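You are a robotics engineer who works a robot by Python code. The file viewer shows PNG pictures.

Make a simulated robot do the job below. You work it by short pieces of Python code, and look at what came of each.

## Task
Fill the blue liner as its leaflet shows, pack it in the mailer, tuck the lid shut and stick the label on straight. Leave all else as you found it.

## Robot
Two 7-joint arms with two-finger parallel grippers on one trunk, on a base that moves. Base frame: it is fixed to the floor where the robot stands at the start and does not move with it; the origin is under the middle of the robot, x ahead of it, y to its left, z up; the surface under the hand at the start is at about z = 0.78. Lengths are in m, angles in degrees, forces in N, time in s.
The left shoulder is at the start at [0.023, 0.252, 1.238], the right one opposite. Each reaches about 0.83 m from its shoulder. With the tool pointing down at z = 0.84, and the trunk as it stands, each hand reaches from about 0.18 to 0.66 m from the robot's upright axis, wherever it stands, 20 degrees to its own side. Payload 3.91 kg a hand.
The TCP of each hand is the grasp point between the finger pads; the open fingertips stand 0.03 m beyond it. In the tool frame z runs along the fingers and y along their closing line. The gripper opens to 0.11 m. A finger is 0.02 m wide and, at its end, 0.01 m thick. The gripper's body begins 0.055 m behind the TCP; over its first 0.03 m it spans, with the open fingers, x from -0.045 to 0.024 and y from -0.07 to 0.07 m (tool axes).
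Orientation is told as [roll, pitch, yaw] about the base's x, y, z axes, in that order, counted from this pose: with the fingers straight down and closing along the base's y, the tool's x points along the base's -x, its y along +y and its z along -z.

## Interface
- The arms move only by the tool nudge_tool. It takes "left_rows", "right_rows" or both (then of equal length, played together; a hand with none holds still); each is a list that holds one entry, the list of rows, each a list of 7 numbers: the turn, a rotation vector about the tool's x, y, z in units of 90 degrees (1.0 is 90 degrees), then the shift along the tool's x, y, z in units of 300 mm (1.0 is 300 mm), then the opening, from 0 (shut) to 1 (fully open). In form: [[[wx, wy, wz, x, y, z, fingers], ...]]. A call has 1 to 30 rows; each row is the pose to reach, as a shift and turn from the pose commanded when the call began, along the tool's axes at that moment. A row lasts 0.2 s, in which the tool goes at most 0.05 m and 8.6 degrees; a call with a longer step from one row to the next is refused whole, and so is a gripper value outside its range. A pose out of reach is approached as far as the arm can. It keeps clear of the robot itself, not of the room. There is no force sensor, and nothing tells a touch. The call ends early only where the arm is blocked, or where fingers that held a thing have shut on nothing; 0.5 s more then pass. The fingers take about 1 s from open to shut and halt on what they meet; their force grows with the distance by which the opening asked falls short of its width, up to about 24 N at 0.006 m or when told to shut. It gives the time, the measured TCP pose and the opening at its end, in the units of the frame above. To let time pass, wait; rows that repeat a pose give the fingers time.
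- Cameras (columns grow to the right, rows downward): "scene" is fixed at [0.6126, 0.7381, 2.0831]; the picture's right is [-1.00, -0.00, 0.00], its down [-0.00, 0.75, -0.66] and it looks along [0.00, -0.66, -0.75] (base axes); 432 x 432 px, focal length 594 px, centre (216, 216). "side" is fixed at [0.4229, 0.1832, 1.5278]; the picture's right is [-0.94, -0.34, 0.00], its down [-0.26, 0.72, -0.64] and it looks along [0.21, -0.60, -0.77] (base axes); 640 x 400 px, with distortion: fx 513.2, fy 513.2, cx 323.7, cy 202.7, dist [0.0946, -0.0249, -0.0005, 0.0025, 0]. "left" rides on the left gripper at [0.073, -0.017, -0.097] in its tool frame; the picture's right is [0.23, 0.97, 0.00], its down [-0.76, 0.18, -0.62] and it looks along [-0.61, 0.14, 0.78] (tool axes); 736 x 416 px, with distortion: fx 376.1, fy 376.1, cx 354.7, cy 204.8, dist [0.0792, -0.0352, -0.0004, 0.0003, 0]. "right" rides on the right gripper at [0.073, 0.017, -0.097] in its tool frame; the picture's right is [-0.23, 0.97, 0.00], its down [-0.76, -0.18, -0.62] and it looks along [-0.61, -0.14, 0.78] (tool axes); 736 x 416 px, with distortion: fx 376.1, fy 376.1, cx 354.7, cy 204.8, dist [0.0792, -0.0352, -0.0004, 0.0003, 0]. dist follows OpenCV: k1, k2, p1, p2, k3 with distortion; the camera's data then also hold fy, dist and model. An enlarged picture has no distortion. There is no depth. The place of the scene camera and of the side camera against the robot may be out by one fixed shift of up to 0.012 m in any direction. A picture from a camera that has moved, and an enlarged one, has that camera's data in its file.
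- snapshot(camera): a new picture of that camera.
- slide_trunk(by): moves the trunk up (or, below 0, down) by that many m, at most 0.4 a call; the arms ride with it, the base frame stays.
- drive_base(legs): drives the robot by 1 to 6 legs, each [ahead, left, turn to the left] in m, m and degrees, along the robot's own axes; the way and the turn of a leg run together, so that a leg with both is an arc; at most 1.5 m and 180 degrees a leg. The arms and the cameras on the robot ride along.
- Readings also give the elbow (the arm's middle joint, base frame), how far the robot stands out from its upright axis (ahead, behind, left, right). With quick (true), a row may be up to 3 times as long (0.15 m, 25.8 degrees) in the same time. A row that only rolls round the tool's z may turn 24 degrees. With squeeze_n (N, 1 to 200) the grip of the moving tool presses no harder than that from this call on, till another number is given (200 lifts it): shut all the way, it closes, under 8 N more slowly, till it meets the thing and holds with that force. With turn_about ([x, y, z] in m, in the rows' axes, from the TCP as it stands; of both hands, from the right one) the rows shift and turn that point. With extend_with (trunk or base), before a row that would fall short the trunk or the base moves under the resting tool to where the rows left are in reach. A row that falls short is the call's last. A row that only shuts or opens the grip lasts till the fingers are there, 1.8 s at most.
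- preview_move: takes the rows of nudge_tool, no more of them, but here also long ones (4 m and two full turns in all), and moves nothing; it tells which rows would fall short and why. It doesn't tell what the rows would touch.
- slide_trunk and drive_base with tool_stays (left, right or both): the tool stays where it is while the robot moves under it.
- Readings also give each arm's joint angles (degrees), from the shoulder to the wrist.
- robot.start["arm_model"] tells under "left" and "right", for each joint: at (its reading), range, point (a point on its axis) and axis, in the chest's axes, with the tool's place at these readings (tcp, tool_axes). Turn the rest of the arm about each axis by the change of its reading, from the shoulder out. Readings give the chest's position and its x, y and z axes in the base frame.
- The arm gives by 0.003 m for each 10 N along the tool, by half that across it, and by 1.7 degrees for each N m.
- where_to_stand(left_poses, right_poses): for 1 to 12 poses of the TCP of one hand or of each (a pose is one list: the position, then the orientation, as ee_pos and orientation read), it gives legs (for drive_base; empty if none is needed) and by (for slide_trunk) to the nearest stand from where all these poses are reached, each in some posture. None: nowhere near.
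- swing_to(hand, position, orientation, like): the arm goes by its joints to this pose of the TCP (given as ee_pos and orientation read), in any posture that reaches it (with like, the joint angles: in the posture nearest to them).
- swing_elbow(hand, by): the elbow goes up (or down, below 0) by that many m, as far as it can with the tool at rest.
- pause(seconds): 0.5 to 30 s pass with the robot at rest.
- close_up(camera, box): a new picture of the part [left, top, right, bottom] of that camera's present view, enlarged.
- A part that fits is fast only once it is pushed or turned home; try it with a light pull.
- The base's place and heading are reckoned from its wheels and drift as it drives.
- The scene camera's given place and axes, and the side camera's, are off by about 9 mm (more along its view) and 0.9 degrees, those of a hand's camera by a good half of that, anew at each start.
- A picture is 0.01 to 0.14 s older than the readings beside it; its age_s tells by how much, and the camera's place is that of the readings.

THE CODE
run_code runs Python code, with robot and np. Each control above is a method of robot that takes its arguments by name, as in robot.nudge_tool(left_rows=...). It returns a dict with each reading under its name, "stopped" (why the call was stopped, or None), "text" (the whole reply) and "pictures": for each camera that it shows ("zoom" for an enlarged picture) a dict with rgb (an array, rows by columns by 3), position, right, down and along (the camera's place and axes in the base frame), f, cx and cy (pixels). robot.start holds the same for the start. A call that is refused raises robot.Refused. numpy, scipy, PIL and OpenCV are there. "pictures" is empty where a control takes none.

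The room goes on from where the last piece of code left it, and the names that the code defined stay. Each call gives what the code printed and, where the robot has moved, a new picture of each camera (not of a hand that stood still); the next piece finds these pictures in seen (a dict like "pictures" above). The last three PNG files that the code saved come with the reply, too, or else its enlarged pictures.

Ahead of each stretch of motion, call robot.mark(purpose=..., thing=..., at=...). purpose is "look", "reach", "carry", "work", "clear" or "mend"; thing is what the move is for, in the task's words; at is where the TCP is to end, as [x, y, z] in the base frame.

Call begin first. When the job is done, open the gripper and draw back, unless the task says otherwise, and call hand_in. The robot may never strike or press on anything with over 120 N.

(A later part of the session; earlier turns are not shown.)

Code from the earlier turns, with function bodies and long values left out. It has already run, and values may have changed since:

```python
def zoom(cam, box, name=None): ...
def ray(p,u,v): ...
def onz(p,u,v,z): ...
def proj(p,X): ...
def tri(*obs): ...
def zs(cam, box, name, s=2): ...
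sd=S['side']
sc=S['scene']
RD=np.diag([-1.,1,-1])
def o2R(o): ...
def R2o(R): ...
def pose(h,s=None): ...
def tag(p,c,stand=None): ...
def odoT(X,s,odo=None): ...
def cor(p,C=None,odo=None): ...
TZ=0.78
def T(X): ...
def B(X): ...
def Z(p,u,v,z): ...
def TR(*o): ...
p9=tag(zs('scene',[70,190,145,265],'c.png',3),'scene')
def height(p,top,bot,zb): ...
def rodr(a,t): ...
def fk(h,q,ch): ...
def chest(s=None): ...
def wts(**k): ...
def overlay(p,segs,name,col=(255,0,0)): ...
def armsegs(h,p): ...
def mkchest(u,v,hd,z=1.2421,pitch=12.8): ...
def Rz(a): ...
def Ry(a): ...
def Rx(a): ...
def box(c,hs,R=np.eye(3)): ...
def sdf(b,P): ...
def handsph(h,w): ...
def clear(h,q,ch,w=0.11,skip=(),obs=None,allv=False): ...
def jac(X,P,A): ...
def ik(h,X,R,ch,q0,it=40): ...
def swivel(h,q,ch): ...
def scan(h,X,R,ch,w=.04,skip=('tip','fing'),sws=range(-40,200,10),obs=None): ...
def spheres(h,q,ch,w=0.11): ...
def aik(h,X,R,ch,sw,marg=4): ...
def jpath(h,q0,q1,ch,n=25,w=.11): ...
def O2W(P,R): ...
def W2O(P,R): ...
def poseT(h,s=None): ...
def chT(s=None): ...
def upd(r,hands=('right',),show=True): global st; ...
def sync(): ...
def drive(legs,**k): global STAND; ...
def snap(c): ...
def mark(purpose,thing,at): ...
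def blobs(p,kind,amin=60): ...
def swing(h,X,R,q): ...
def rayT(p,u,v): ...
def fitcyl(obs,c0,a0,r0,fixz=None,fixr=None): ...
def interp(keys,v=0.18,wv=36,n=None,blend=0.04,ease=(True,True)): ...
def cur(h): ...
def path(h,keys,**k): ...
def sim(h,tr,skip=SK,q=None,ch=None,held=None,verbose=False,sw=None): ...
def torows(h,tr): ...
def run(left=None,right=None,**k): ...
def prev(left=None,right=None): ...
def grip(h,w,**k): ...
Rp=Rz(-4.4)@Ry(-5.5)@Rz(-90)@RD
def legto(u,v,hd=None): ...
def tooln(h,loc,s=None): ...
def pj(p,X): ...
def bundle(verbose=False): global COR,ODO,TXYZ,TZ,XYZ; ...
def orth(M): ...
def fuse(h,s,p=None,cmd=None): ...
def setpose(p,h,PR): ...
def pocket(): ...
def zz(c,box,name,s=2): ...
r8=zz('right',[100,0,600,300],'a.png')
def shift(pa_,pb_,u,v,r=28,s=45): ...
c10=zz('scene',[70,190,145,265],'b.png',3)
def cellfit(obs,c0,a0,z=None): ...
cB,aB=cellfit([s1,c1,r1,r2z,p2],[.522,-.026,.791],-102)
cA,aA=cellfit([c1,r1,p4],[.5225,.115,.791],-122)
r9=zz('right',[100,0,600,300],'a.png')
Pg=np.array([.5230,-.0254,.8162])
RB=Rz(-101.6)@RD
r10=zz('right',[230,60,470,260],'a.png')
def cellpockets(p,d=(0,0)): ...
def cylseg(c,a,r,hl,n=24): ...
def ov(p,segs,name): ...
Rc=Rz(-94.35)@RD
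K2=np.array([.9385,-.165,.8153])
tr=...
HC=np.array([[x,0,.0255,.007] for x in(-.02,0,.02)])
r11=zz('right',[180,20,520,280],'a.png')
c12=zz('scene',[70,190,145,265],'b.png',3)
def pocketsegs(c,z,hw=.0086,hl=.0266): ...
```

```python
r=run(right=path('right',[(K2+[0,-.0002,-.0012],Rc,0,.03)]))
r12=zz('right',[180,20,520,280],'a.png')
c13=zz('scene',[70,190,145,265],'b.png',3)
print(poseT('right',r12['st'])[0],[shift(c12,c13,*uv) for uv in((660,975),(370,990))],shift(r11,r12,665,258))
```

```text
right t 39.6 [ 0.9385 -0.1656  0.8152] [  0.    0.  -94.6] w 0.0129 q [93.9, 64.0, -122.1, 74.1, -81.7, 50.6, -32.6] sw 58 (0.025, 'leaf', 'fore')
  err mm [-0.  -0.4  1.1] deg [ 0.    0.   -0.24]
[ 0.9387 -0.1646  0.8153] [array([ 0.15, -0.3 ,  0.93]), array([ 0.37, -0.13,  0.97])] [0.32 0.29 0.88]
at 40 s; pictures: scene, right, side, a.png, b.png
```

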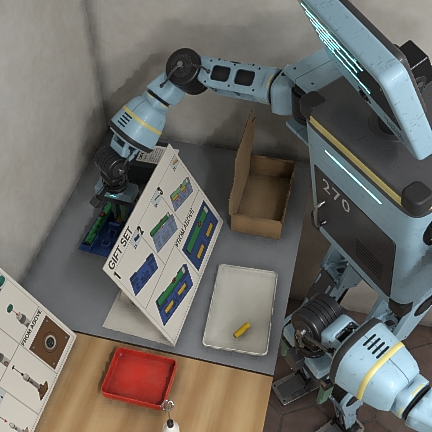

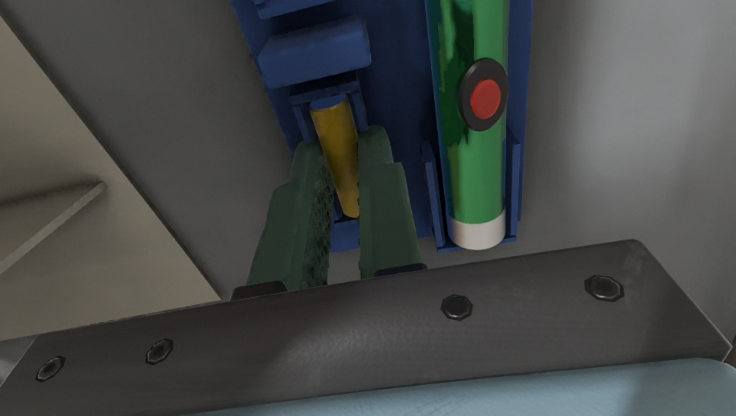

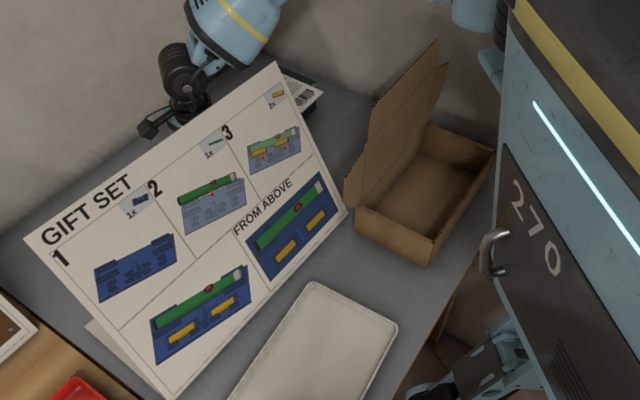

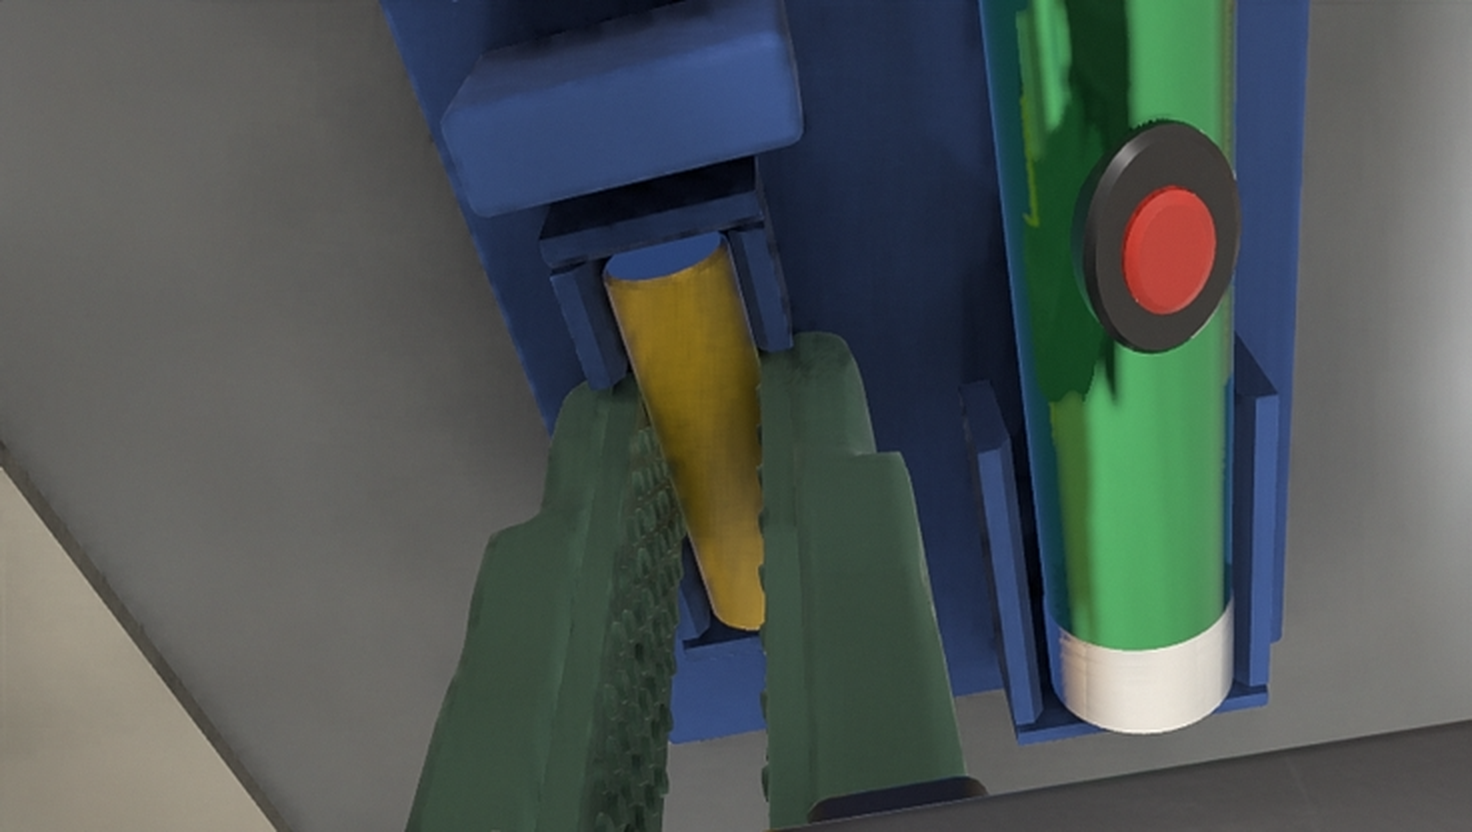

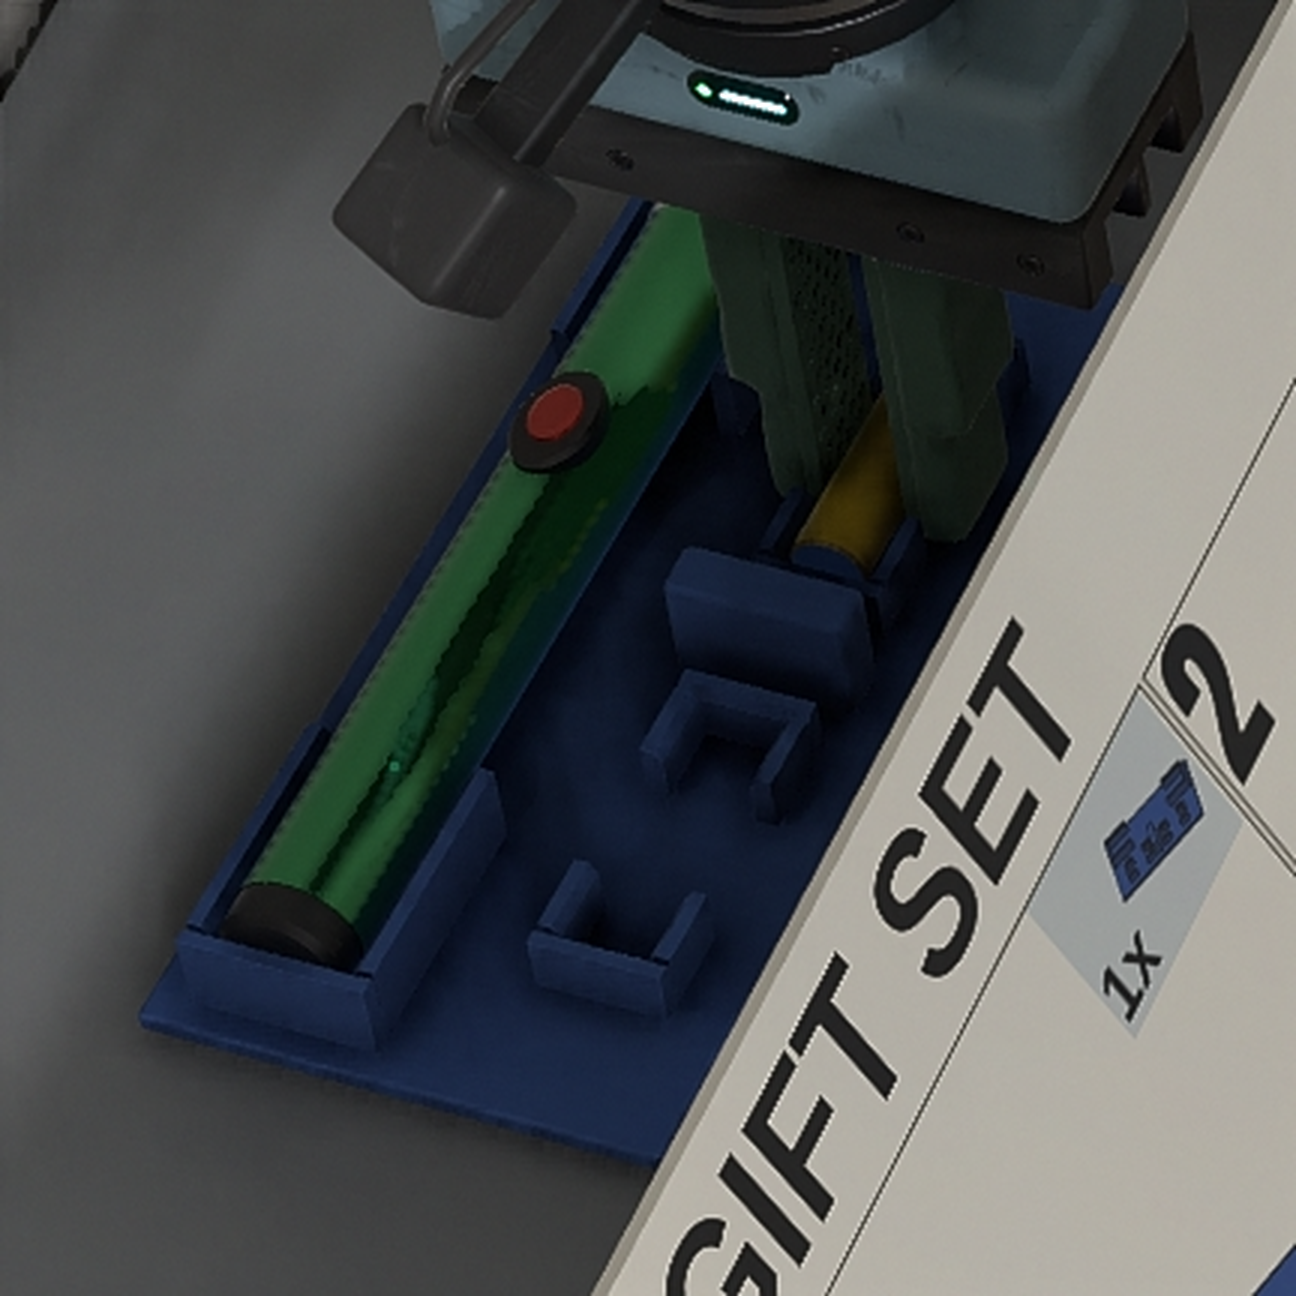

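```python
RA=Rz(-122)@RD;PA=np.array([.5235,.1155,.8162])
P0=cur('right')[0]
mark('clear','cell',P0+[0,0,.05])
r=grip('right',.024)
tr=path('right',[(K2+[0,0,.05],Rc,.024,.12),([.94,-.14,1.03],Rz(-96)@RD,.028),([.87,-.08,1.12],Rz(-102)@RD,.028),([.75,0.0,1.11],Rz(-110)@RD,.028),([.58,.095,.96],RA,.028),(PA+[0,0,.06],RA,.028),(PA+[0,0,.025],RA,.028,.1)],v=.2,blend=.06)
sim('right',tr+[(PA,RA,.028)]);prev(right=tr)
mark('reach','cell',PA)
r=run(right=tr)
r13=zz('right',[100,0,600,300],'a.png')
c14=zz('scene',[70,190,145,265],'b.png',2)
cA2,aA2=cellfit([r13],cA,aA,z=.7907)
```

```text
right t 40.2 [ 0.9393 -0.1642  0.813 ] [  0.    0.  -94.6] w 0.0241 q [93.7, 63.9, -122.2, 74.0, -81.7, 50.4, -32.5] sw 57 (0.024, 'leaf', 'fore')
  err mm [ 0.8  1.  -1.1] deg [ 0.    0.   -0.24]
right rows 28 min (0.024, 'leaf', 'fore') at 0 sw [58, 65, 77, 84, 83, 78, 73, 72, 73, 73] 73 q [  93.   14. -123.  105. -110.   60.   86.] err 0
every row is in reach
right t 45.9 [0.5231 0.1184 0.8403] [   0.2    0.2 -122.2] w 0.0269 q [95.3, 14.6, -120.3, 107.6, -108.3, 62.4, 86.3] sw 74 (0.086, 'leaf', 'elb')
  err mm [-0.4  2.9 -0.9] deg [ 0.06 -0.28 -0.19]
cell [0.5246 0.1172 0.8035] -121.7 [0.0067 0.0235] rms 0.12
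at 46 s; pictures: scene, right, side, a.png, b.png
```

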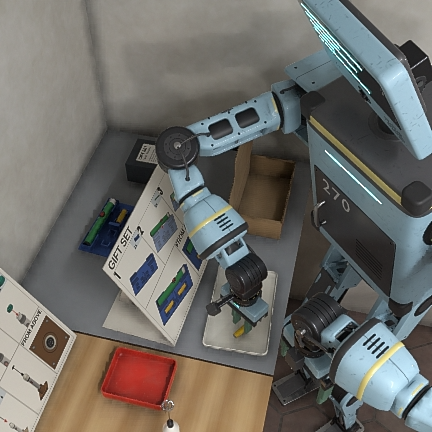

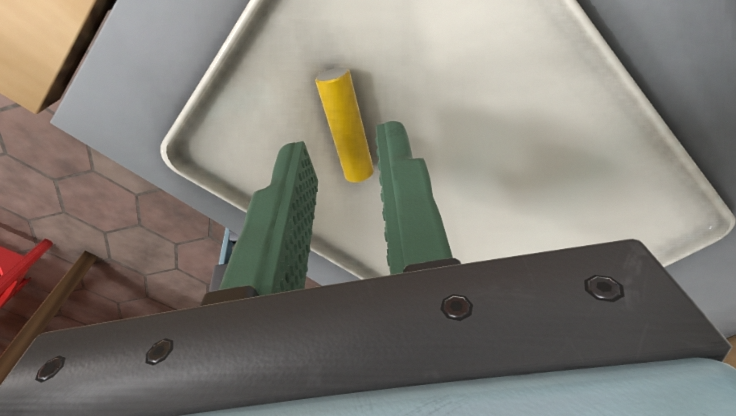

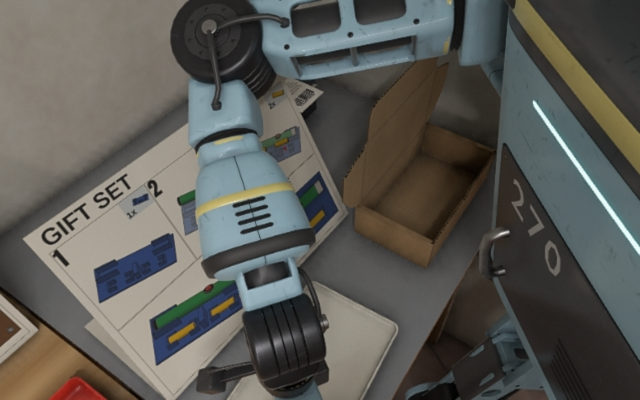

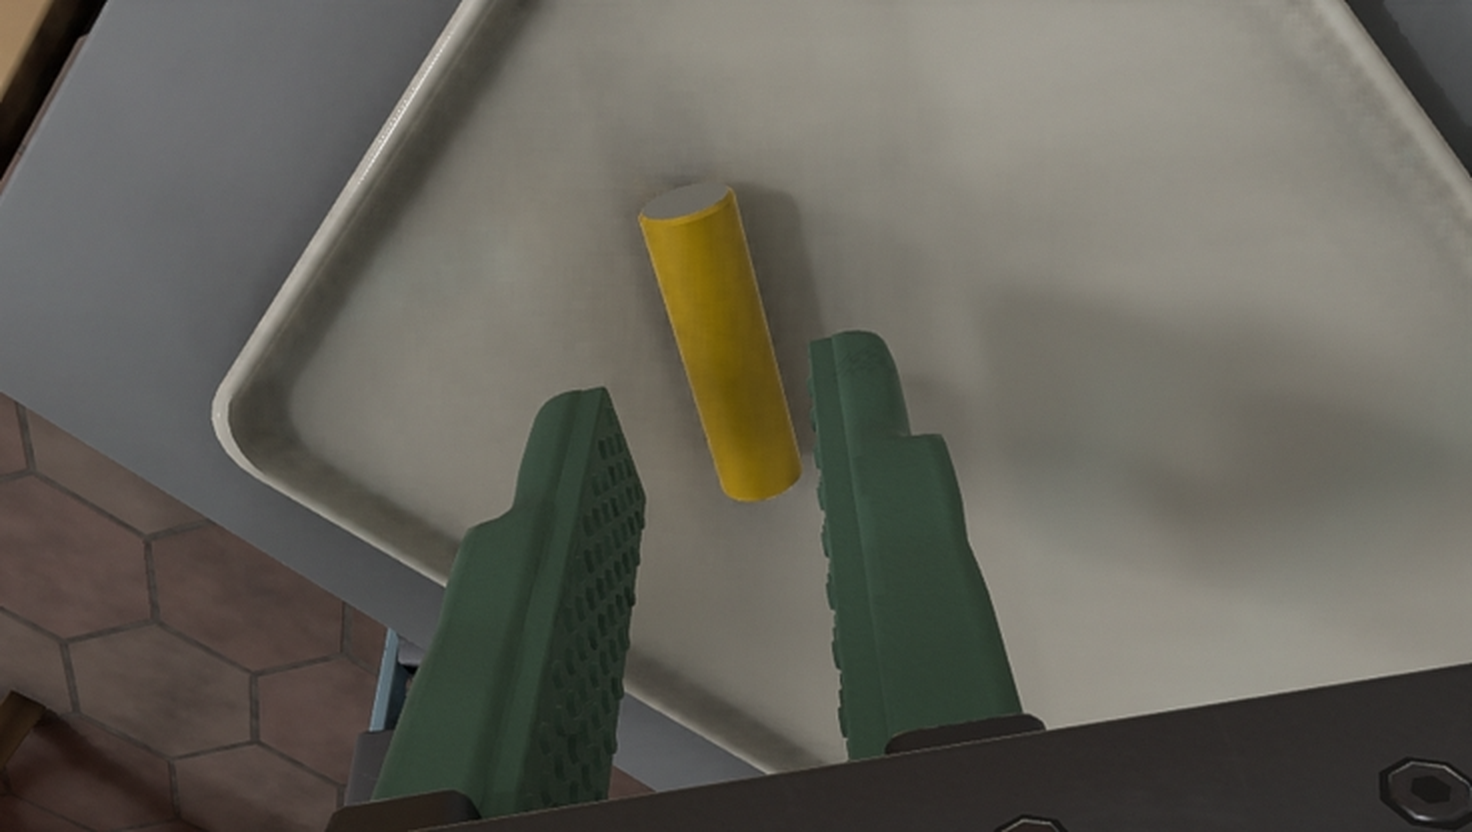

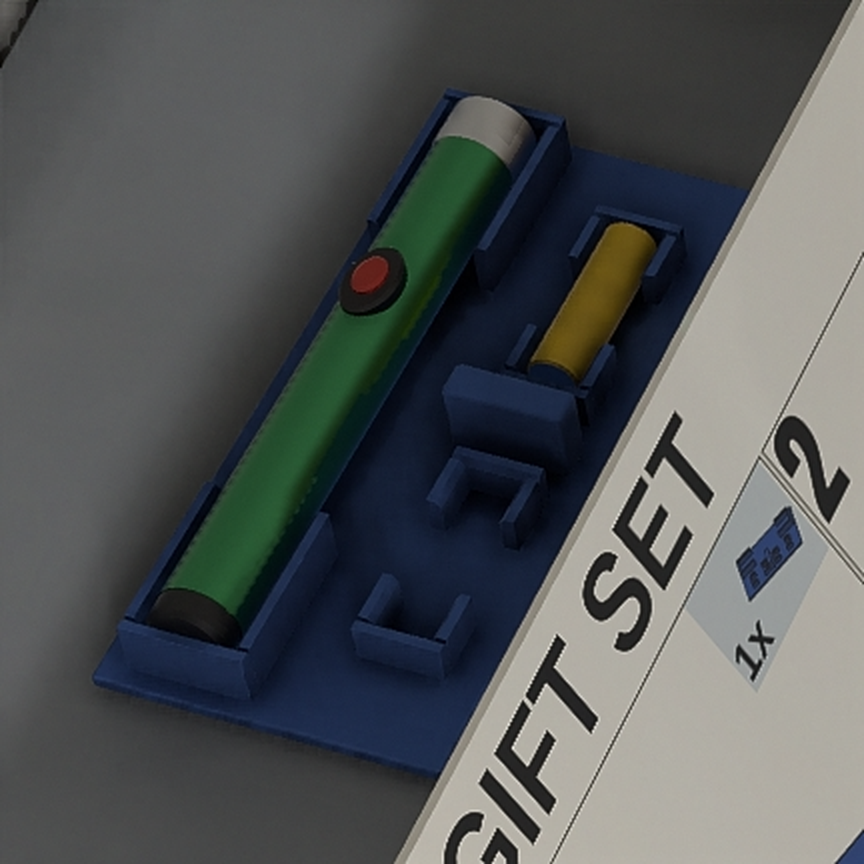

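```python
Pf,Rf=poseT('right',r13['st']);Pc,Rcm,_=cur('right');print(Pf-Pc,R2o(Rf),R2o(Rcm))
RA2=Rz(aA2+.1)@RD
Pg=cA2-.0007*RA2[:,0]-(Pf-Pc);Pg[2]=.8164;print(Pg)
r=run(right=path('right',[(Pg,RA2,.028,.06)])+[(Pg,RA2,0)])
r14=zz('right',[230,60,470,260],'a.png')
ov(r14,[tooln('right',s,r14['st']) for s in cylseg([.0007,0,.0255],[1,0,0],.0068,.0235)],'a.png')
K1=np.array([.9452,-.0815,.8153])
tr=path('right',[(Pg+[0,0,.05],RA2,0,.12),([.58,.095,.96],Rz(-118)@RD,0),([.75,0.01,1.11],Rz(-108)@RD,0),([.87,-.05,1.12],Rz(-100)@RD,0),([.945,-.078,1.03],Rc,0),(K1+[0,0,.06],Rc,0),(K1+[0,0,.016],Rc,0,.1)],v=.2,blend=.06)
sim('right',tr+[(K1,Rc,0)],held=HC);prev(right=tr)
```

```text
[ 0.0001  0.0013 -0.0005] [   0.1138    0.0848 -122.119 ] [   0.    0. -122.]
[0.5242 0.1153 0.8164]
right t 47.6 [0.5239 0.1166 0.8172] [   0.1    0.  -121.7] w 0.0129 q [92.5, 13.8, -121.5, 104.7, -110.5, 60.9, 85.4] sw 75 (0.066, 'table', 'carr')
  err mm [-0.3  1.3  0.8] deg [-0.05 -0.09 -0.09]
right rows 28 min (0.026, 'leaf', 'fore') at 27 sw [75, 74, 72, 74, 80, 83, 77, 69, 62, 60] 60 q [  92.   53. -118.   66.  -80.   54.  -30.] err 0
every row is in reach
at 48 s; pictures: scene, right, side, a.png
```

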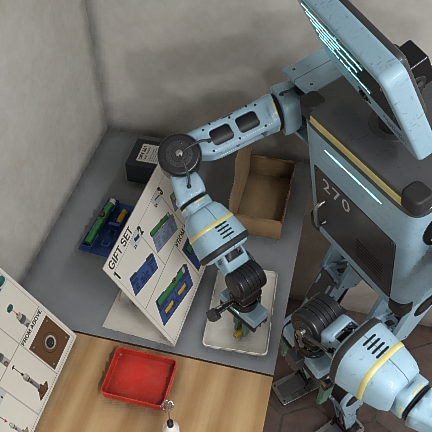

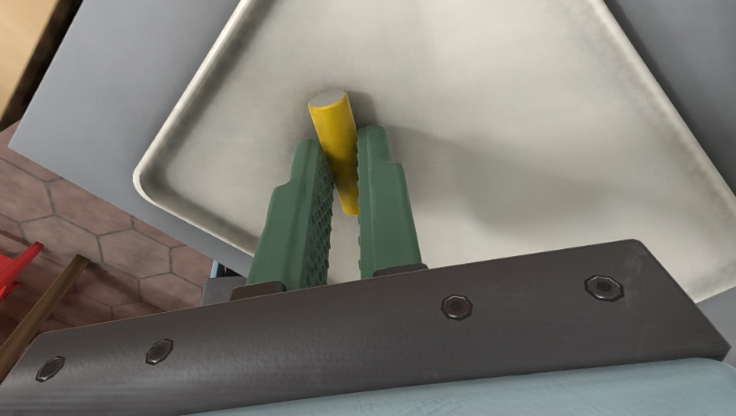

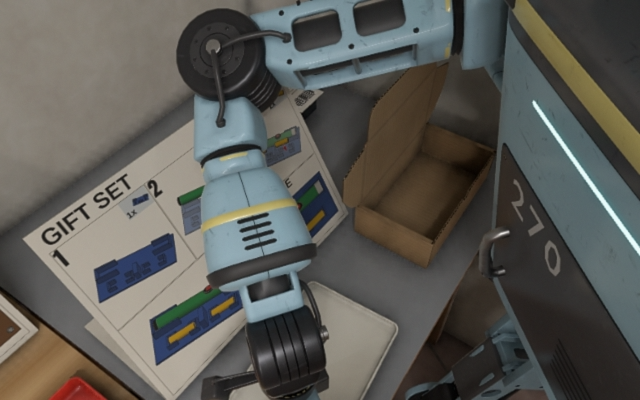

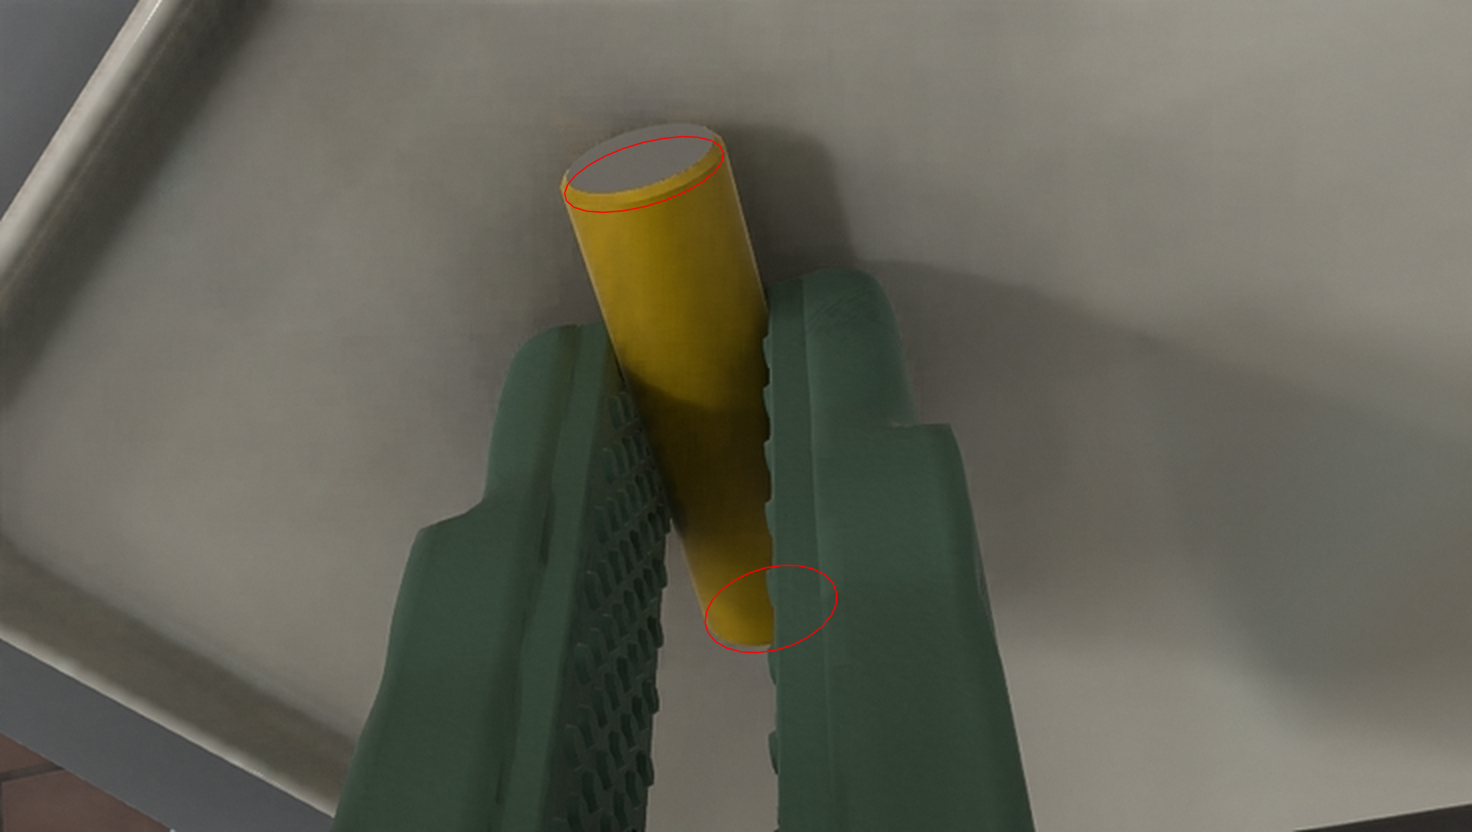

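```python
K1=np.array([.9452,-.0821,.8153])
tr=path('right',[(Pg+[0,0,.05],RA2,0,.12),([.58,.095,.96],Rz(-118)@RD,0),([.75,0.01,1.11],Rz(-108)@RD,0),([.87,-.05,1.12],Rz(-100)@RD,0),([.945,-.078,1.03],Rc,0),(K1+[0,0,.06],Rc,0),(K1+[0,0,.016],Rc,0,.1)],v=.2,blend=.06)
mark('carry','cell',K1)
r=run(right=tr)
r15=zz('right',[180,20,520,280],'a.png')
c15=zz('scene',[70,190,145,265],'b.png',3)
for p,n in((r15,'a.png'),(c15,'b.png')): ov(p,[tooln('right',s,p['st']) for s in cylseg([.0013,0,.0257],[1,0,0],.0068,.0235)]+pocketsegs([.9452,-.0813],.793),n)
print(poseT('right',r15['st'])[0])
```

```text
right t 53.4 [ 0.9442 -0.0816  0.832 ] [  0.    0.1 -94.2] w 0.0129 q [93.9, 54.2, -117.9, 68.2, -81.1, 55.5, -28.5] sw 62 (0.031, 'leaf', 'fore')
  err mm [-1.   0.5  0.7] deg [ 0.1  -0.01  0.16]
[ 0.9451 -0.0818  0.8314]
at 53 s; pictures: scene, right, side, a.png, b.png
```

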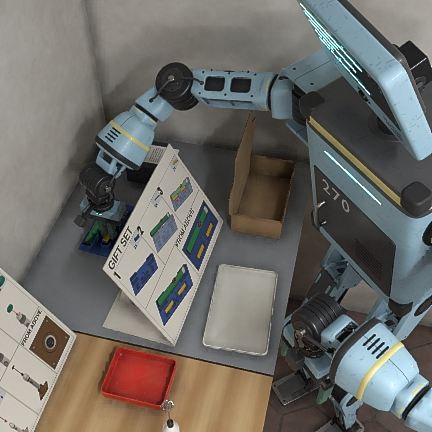

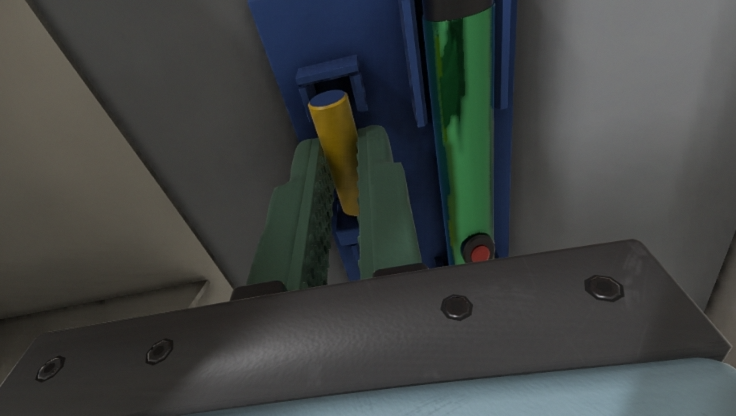

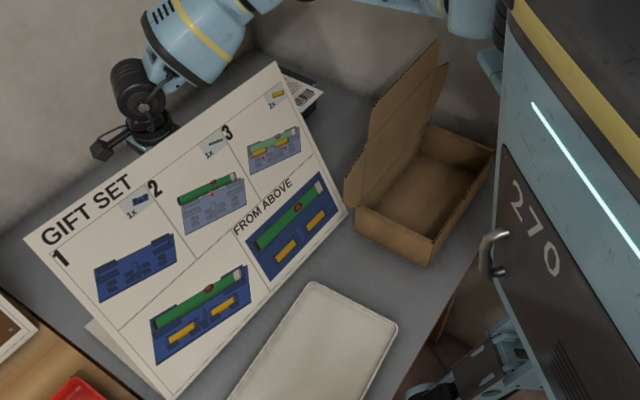

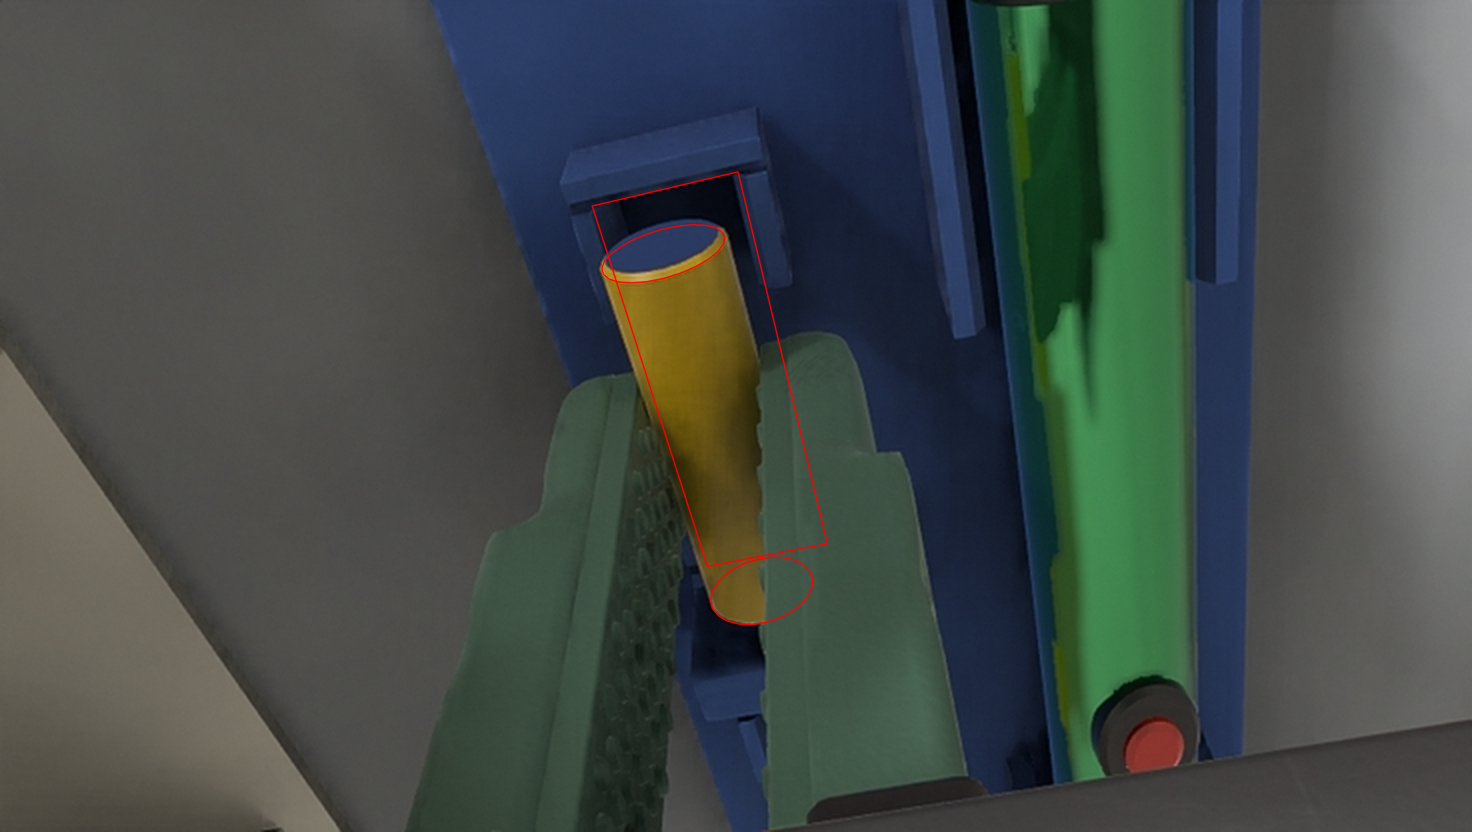

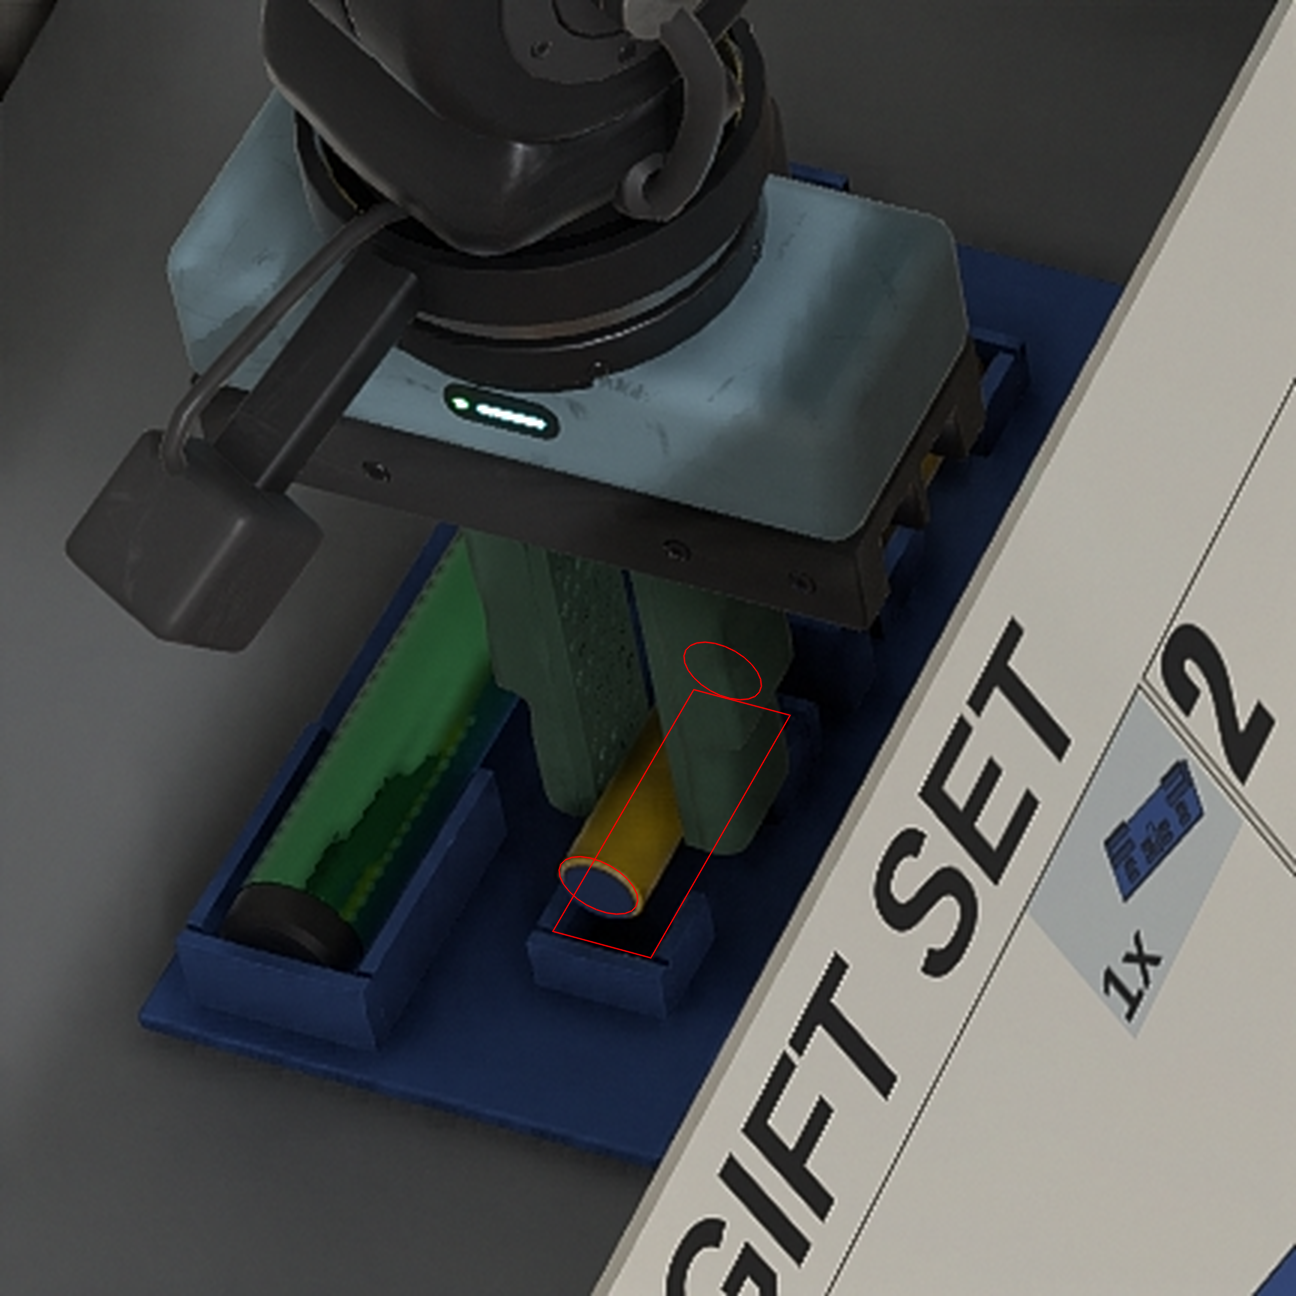

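```python
r=run(right=path('right',[(K1+[0.0001,-.0002,-.0009],Rc,0,.03)]))
r16=zz('right',[180,20,520,280],'a.png')
c16=zz('scene',[70,190,145,265],'b.png',3)
print(poseT('right',r16['st'])[0],[shift(c15,c16,*uv) for uv in((660,985),(370,990))],shift(r15,r16,665,258))
for o in ([(r12,478,218),(r11,503,163),(r8,313,624),(c13,861,588)],[(r12,442,122),(r11,473,71),(r8,282,577),(c13,841,624)],[(r12,804,139),(r11,801,92),(c13,685,546)],[(r12,789,45),(c13,664,582)]):
    X,e=TR(*o);print(T(X),np.round(e,4))
for p,uv in((r12,(671,744)),(r12,(1282,638)),(r12,(382,0)),(r12,(1309,0)),(c13,(138,1016)),(r15,(431,0))): print(T(Z(p,*uv,TZ+.003)))
print('bracket foot',[T(Z(r15,*uv,TZ+.003)) for uv in((571,150),(757,107))],[T(Z(r15,*uv,TZ+.0128)) for uv in((560,182),(760,137))])
print('finger',[ (np.array(ray(cor(r14),*uv)[1])) for uv in()])
P,R=poseT('right',r14['st'])
for uv in((805,273),(870,272),(893,300),(906,370),(917,424),(950,427),(965,480),(578,323),(520,348),(500,395),(482,503),(418,528)):
    o,d=rayT(r14,*uv);o=R.T@(o-P);d=R.T@d;print(uv,o+d*(.0095-o[0])/d[0])
```

```text
right t 54.5 [ 0.9445 -0.0809  0.8156] [  0.    0.1 -94.2] w 0.0129 q [91.6, 52.9, -117.5, 65.9, -80.5, 54.1, -29.5] sw 61 (0.026, 'leaf', 'fore')
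  err mm [-0.8  1.4  1.2] deg [ 0.1  -0.01  0.16]
[ 0.9451 -0.0817  0.8152] [array([-0.15,  0.06,  0.97]), array([0.01, 0.04, 0.99])] [-0.11 -0.01  0.97]
[ 0.9281 -0.1266  0.8038] [0.0003 0.0004 0.0005 0.0006]
[ 0.9289 -0.1178  0.8041] [0.0005 0.0005 0.0005 0.0011]
[ 0.9592 -0.1287  0.804 ] [0.0003 0.0003 0.0001]
[ 0.96   -0.1207  0.8037] [0.0001 0.0001]
[ 0.9136 -0.2159  0.7832]
[ 1.003  -0.2224  0.7832]
[ 0.922  -0.1093  0.7832]
[ 1.0095 -0.1373  0.7832]
[ 1.018  -0.03    0.7832]
[ 0.9281 -0.0302  0.7832]
bracket foot [array([ 0.9365, -0.0502,  0.7832]), array([ 0.9592, -0.0522,  0.7832])] [array([ 0.9363, -0.0505,  0.793 ]), array([ 0.9594, -0.0526,  0.793 ])]
finger []
(805, 273) [0.0095 0.0107 0.0312]
(870, 272) [0.0095 0.0165 0.0287]
(893, 300) [0.0095 0.0181 0.0227]
(906, 370) [0.0095 0.0183 0.0107]
(917, 424) [0.0095 0.0185 0.0026]
(950, 427) [0.0095 0.0209 0.0013]
(965, 480) [ 0.0095  0.0212 -0.0059]
(578, 323) [ 0.0095 -0.0107  0.0309]
(520, 348) [ 0.0095 -0.0159  0.0284]
(500, 395) [ 0.0095 -0.0168  0.0205]
(482, 503) [ 0.0095 -0.0161  0.0037]
(418, 528) [ 0.0095 -0.0211  0.0019]
at 55 s; pictures: scene, right, side, a.png, b.png
```

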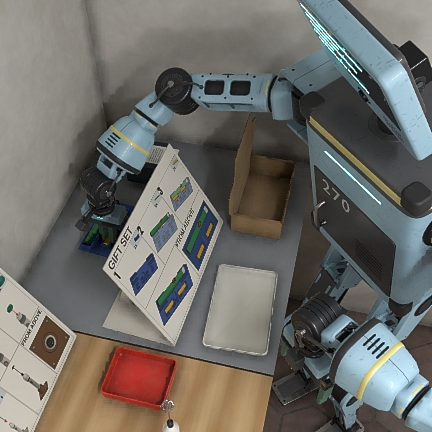

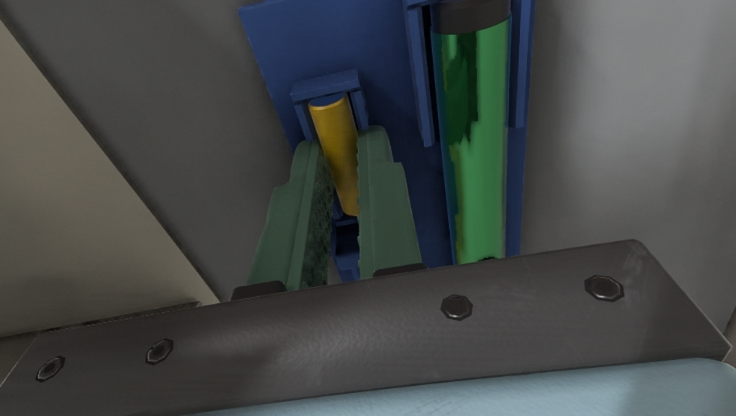

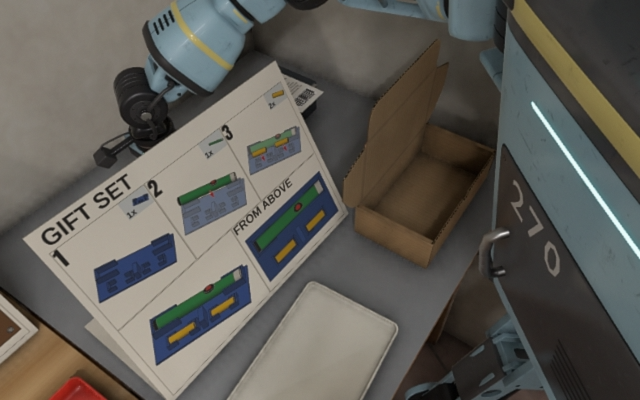

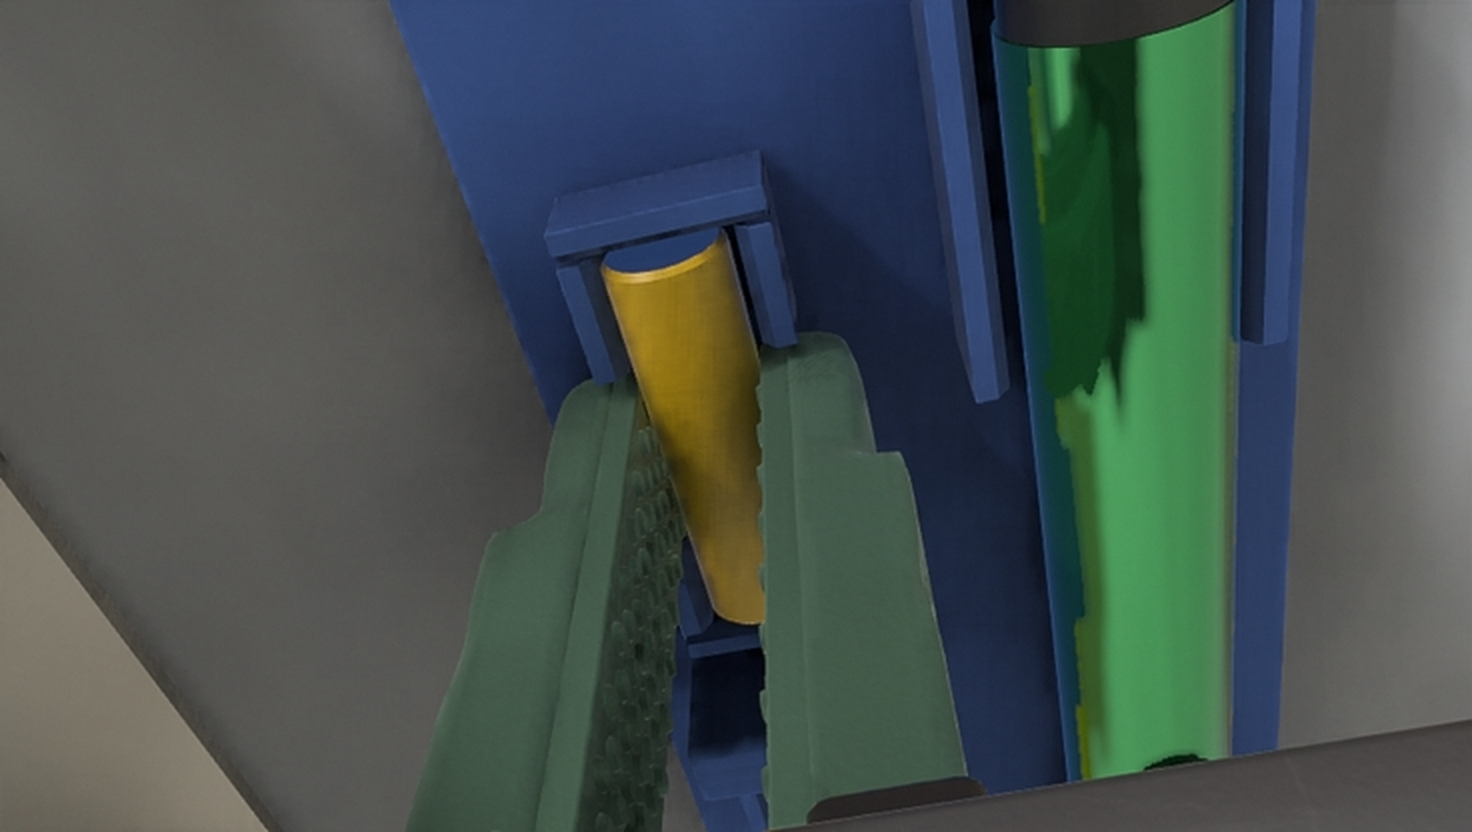

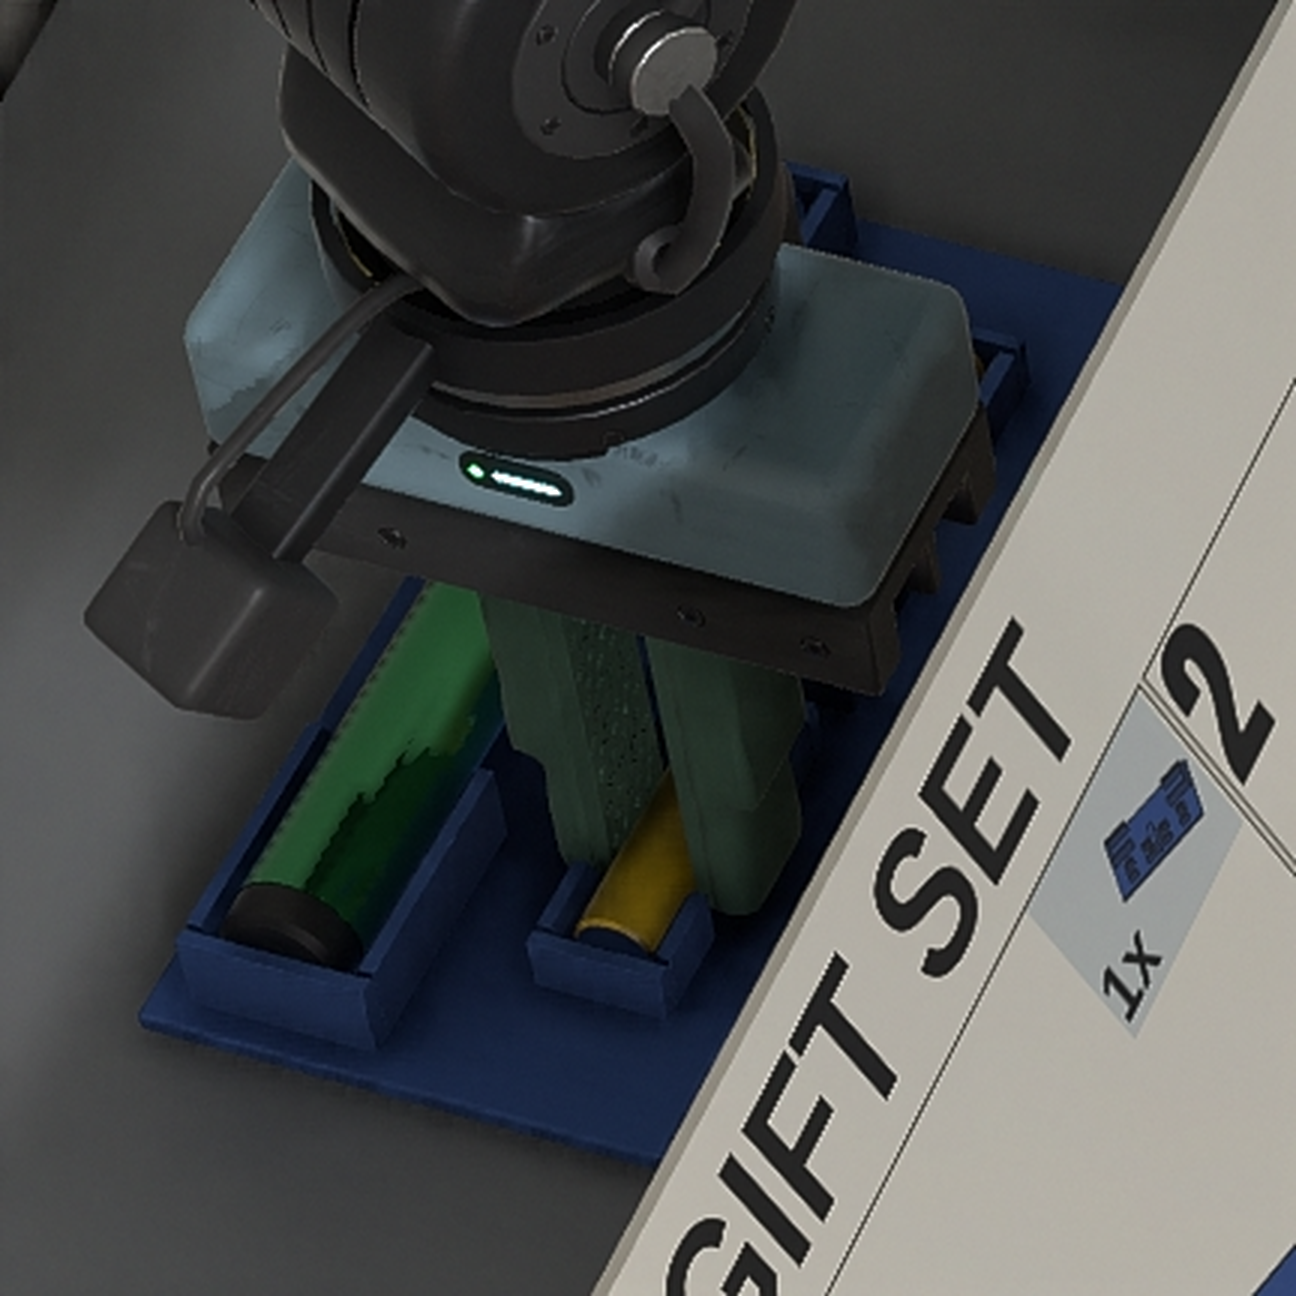

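```python
KH=np.array([.944,-.1234,.8165])
mark('clear','cell',K1+[0,0,.028])
r=grip('right',.024)
tr=path('right',[(K1+[0,0,.03],Rc,.026,.08),(KH+[0,0,.029],Rc,.039,.08),(KH+[0,0,.022],Rc,.039,.04)],blend=.03)
sim('right',tr)
mark('reach','blue liner',KH)
r=run(right=tr)
r17=zz('right',[180,0,540,290],'a.png')
c17=zz('scene',[70,190,145,265],'b.png',3)
for p,n in((r17,'a.png'),(c17,'b.png')): ov(p,pocketsegs(KH,.804,.016,.004)+[tooln('right',[[.0095,s*.0195,.03],[-.0095,s*.0195,.03]],p['st']) for s in(-1,1)],n)
print(poseT('right',r17['st'])[0])
```

```text
right t 55.1 [ 0.9447 -0.0812  0.8148] [  0.    0.1 -94.2] w 0.0239 q [91.5, 52.8, -117.5, 65.8, -80.5, 54.0, -29.4] sw 61 (0.025, 'leaf', 'fore')
  err mm [-0.6  1.1  0.4] deg [ 0.1  -0.01  0.16]
right rows 7 min (0.027, 'leaf', 'fore') at 0 sw [61, 62, 63, 63, 63, 62, 62] 62 q [  95.   61. -119.   73.  -83.   55.  -30.] err 0
right t 57.1 [ 0.9438 -0.1225  0.8397] [ -0.1   0.1 -94.2] w 0.0397 q [94.8, 60.9, -117.7, 73.4, -83.2, 55.8, -29.7] sw 63 (0.034, 'leaf', 'fore')
  err mm [-0.2  0.9  1.2] deg [0.11 0.09 0.16]
[ 0.9435 -0.1227  0.8387]
at 57 s; pictures: scene, right, side, a.png, b.png
```

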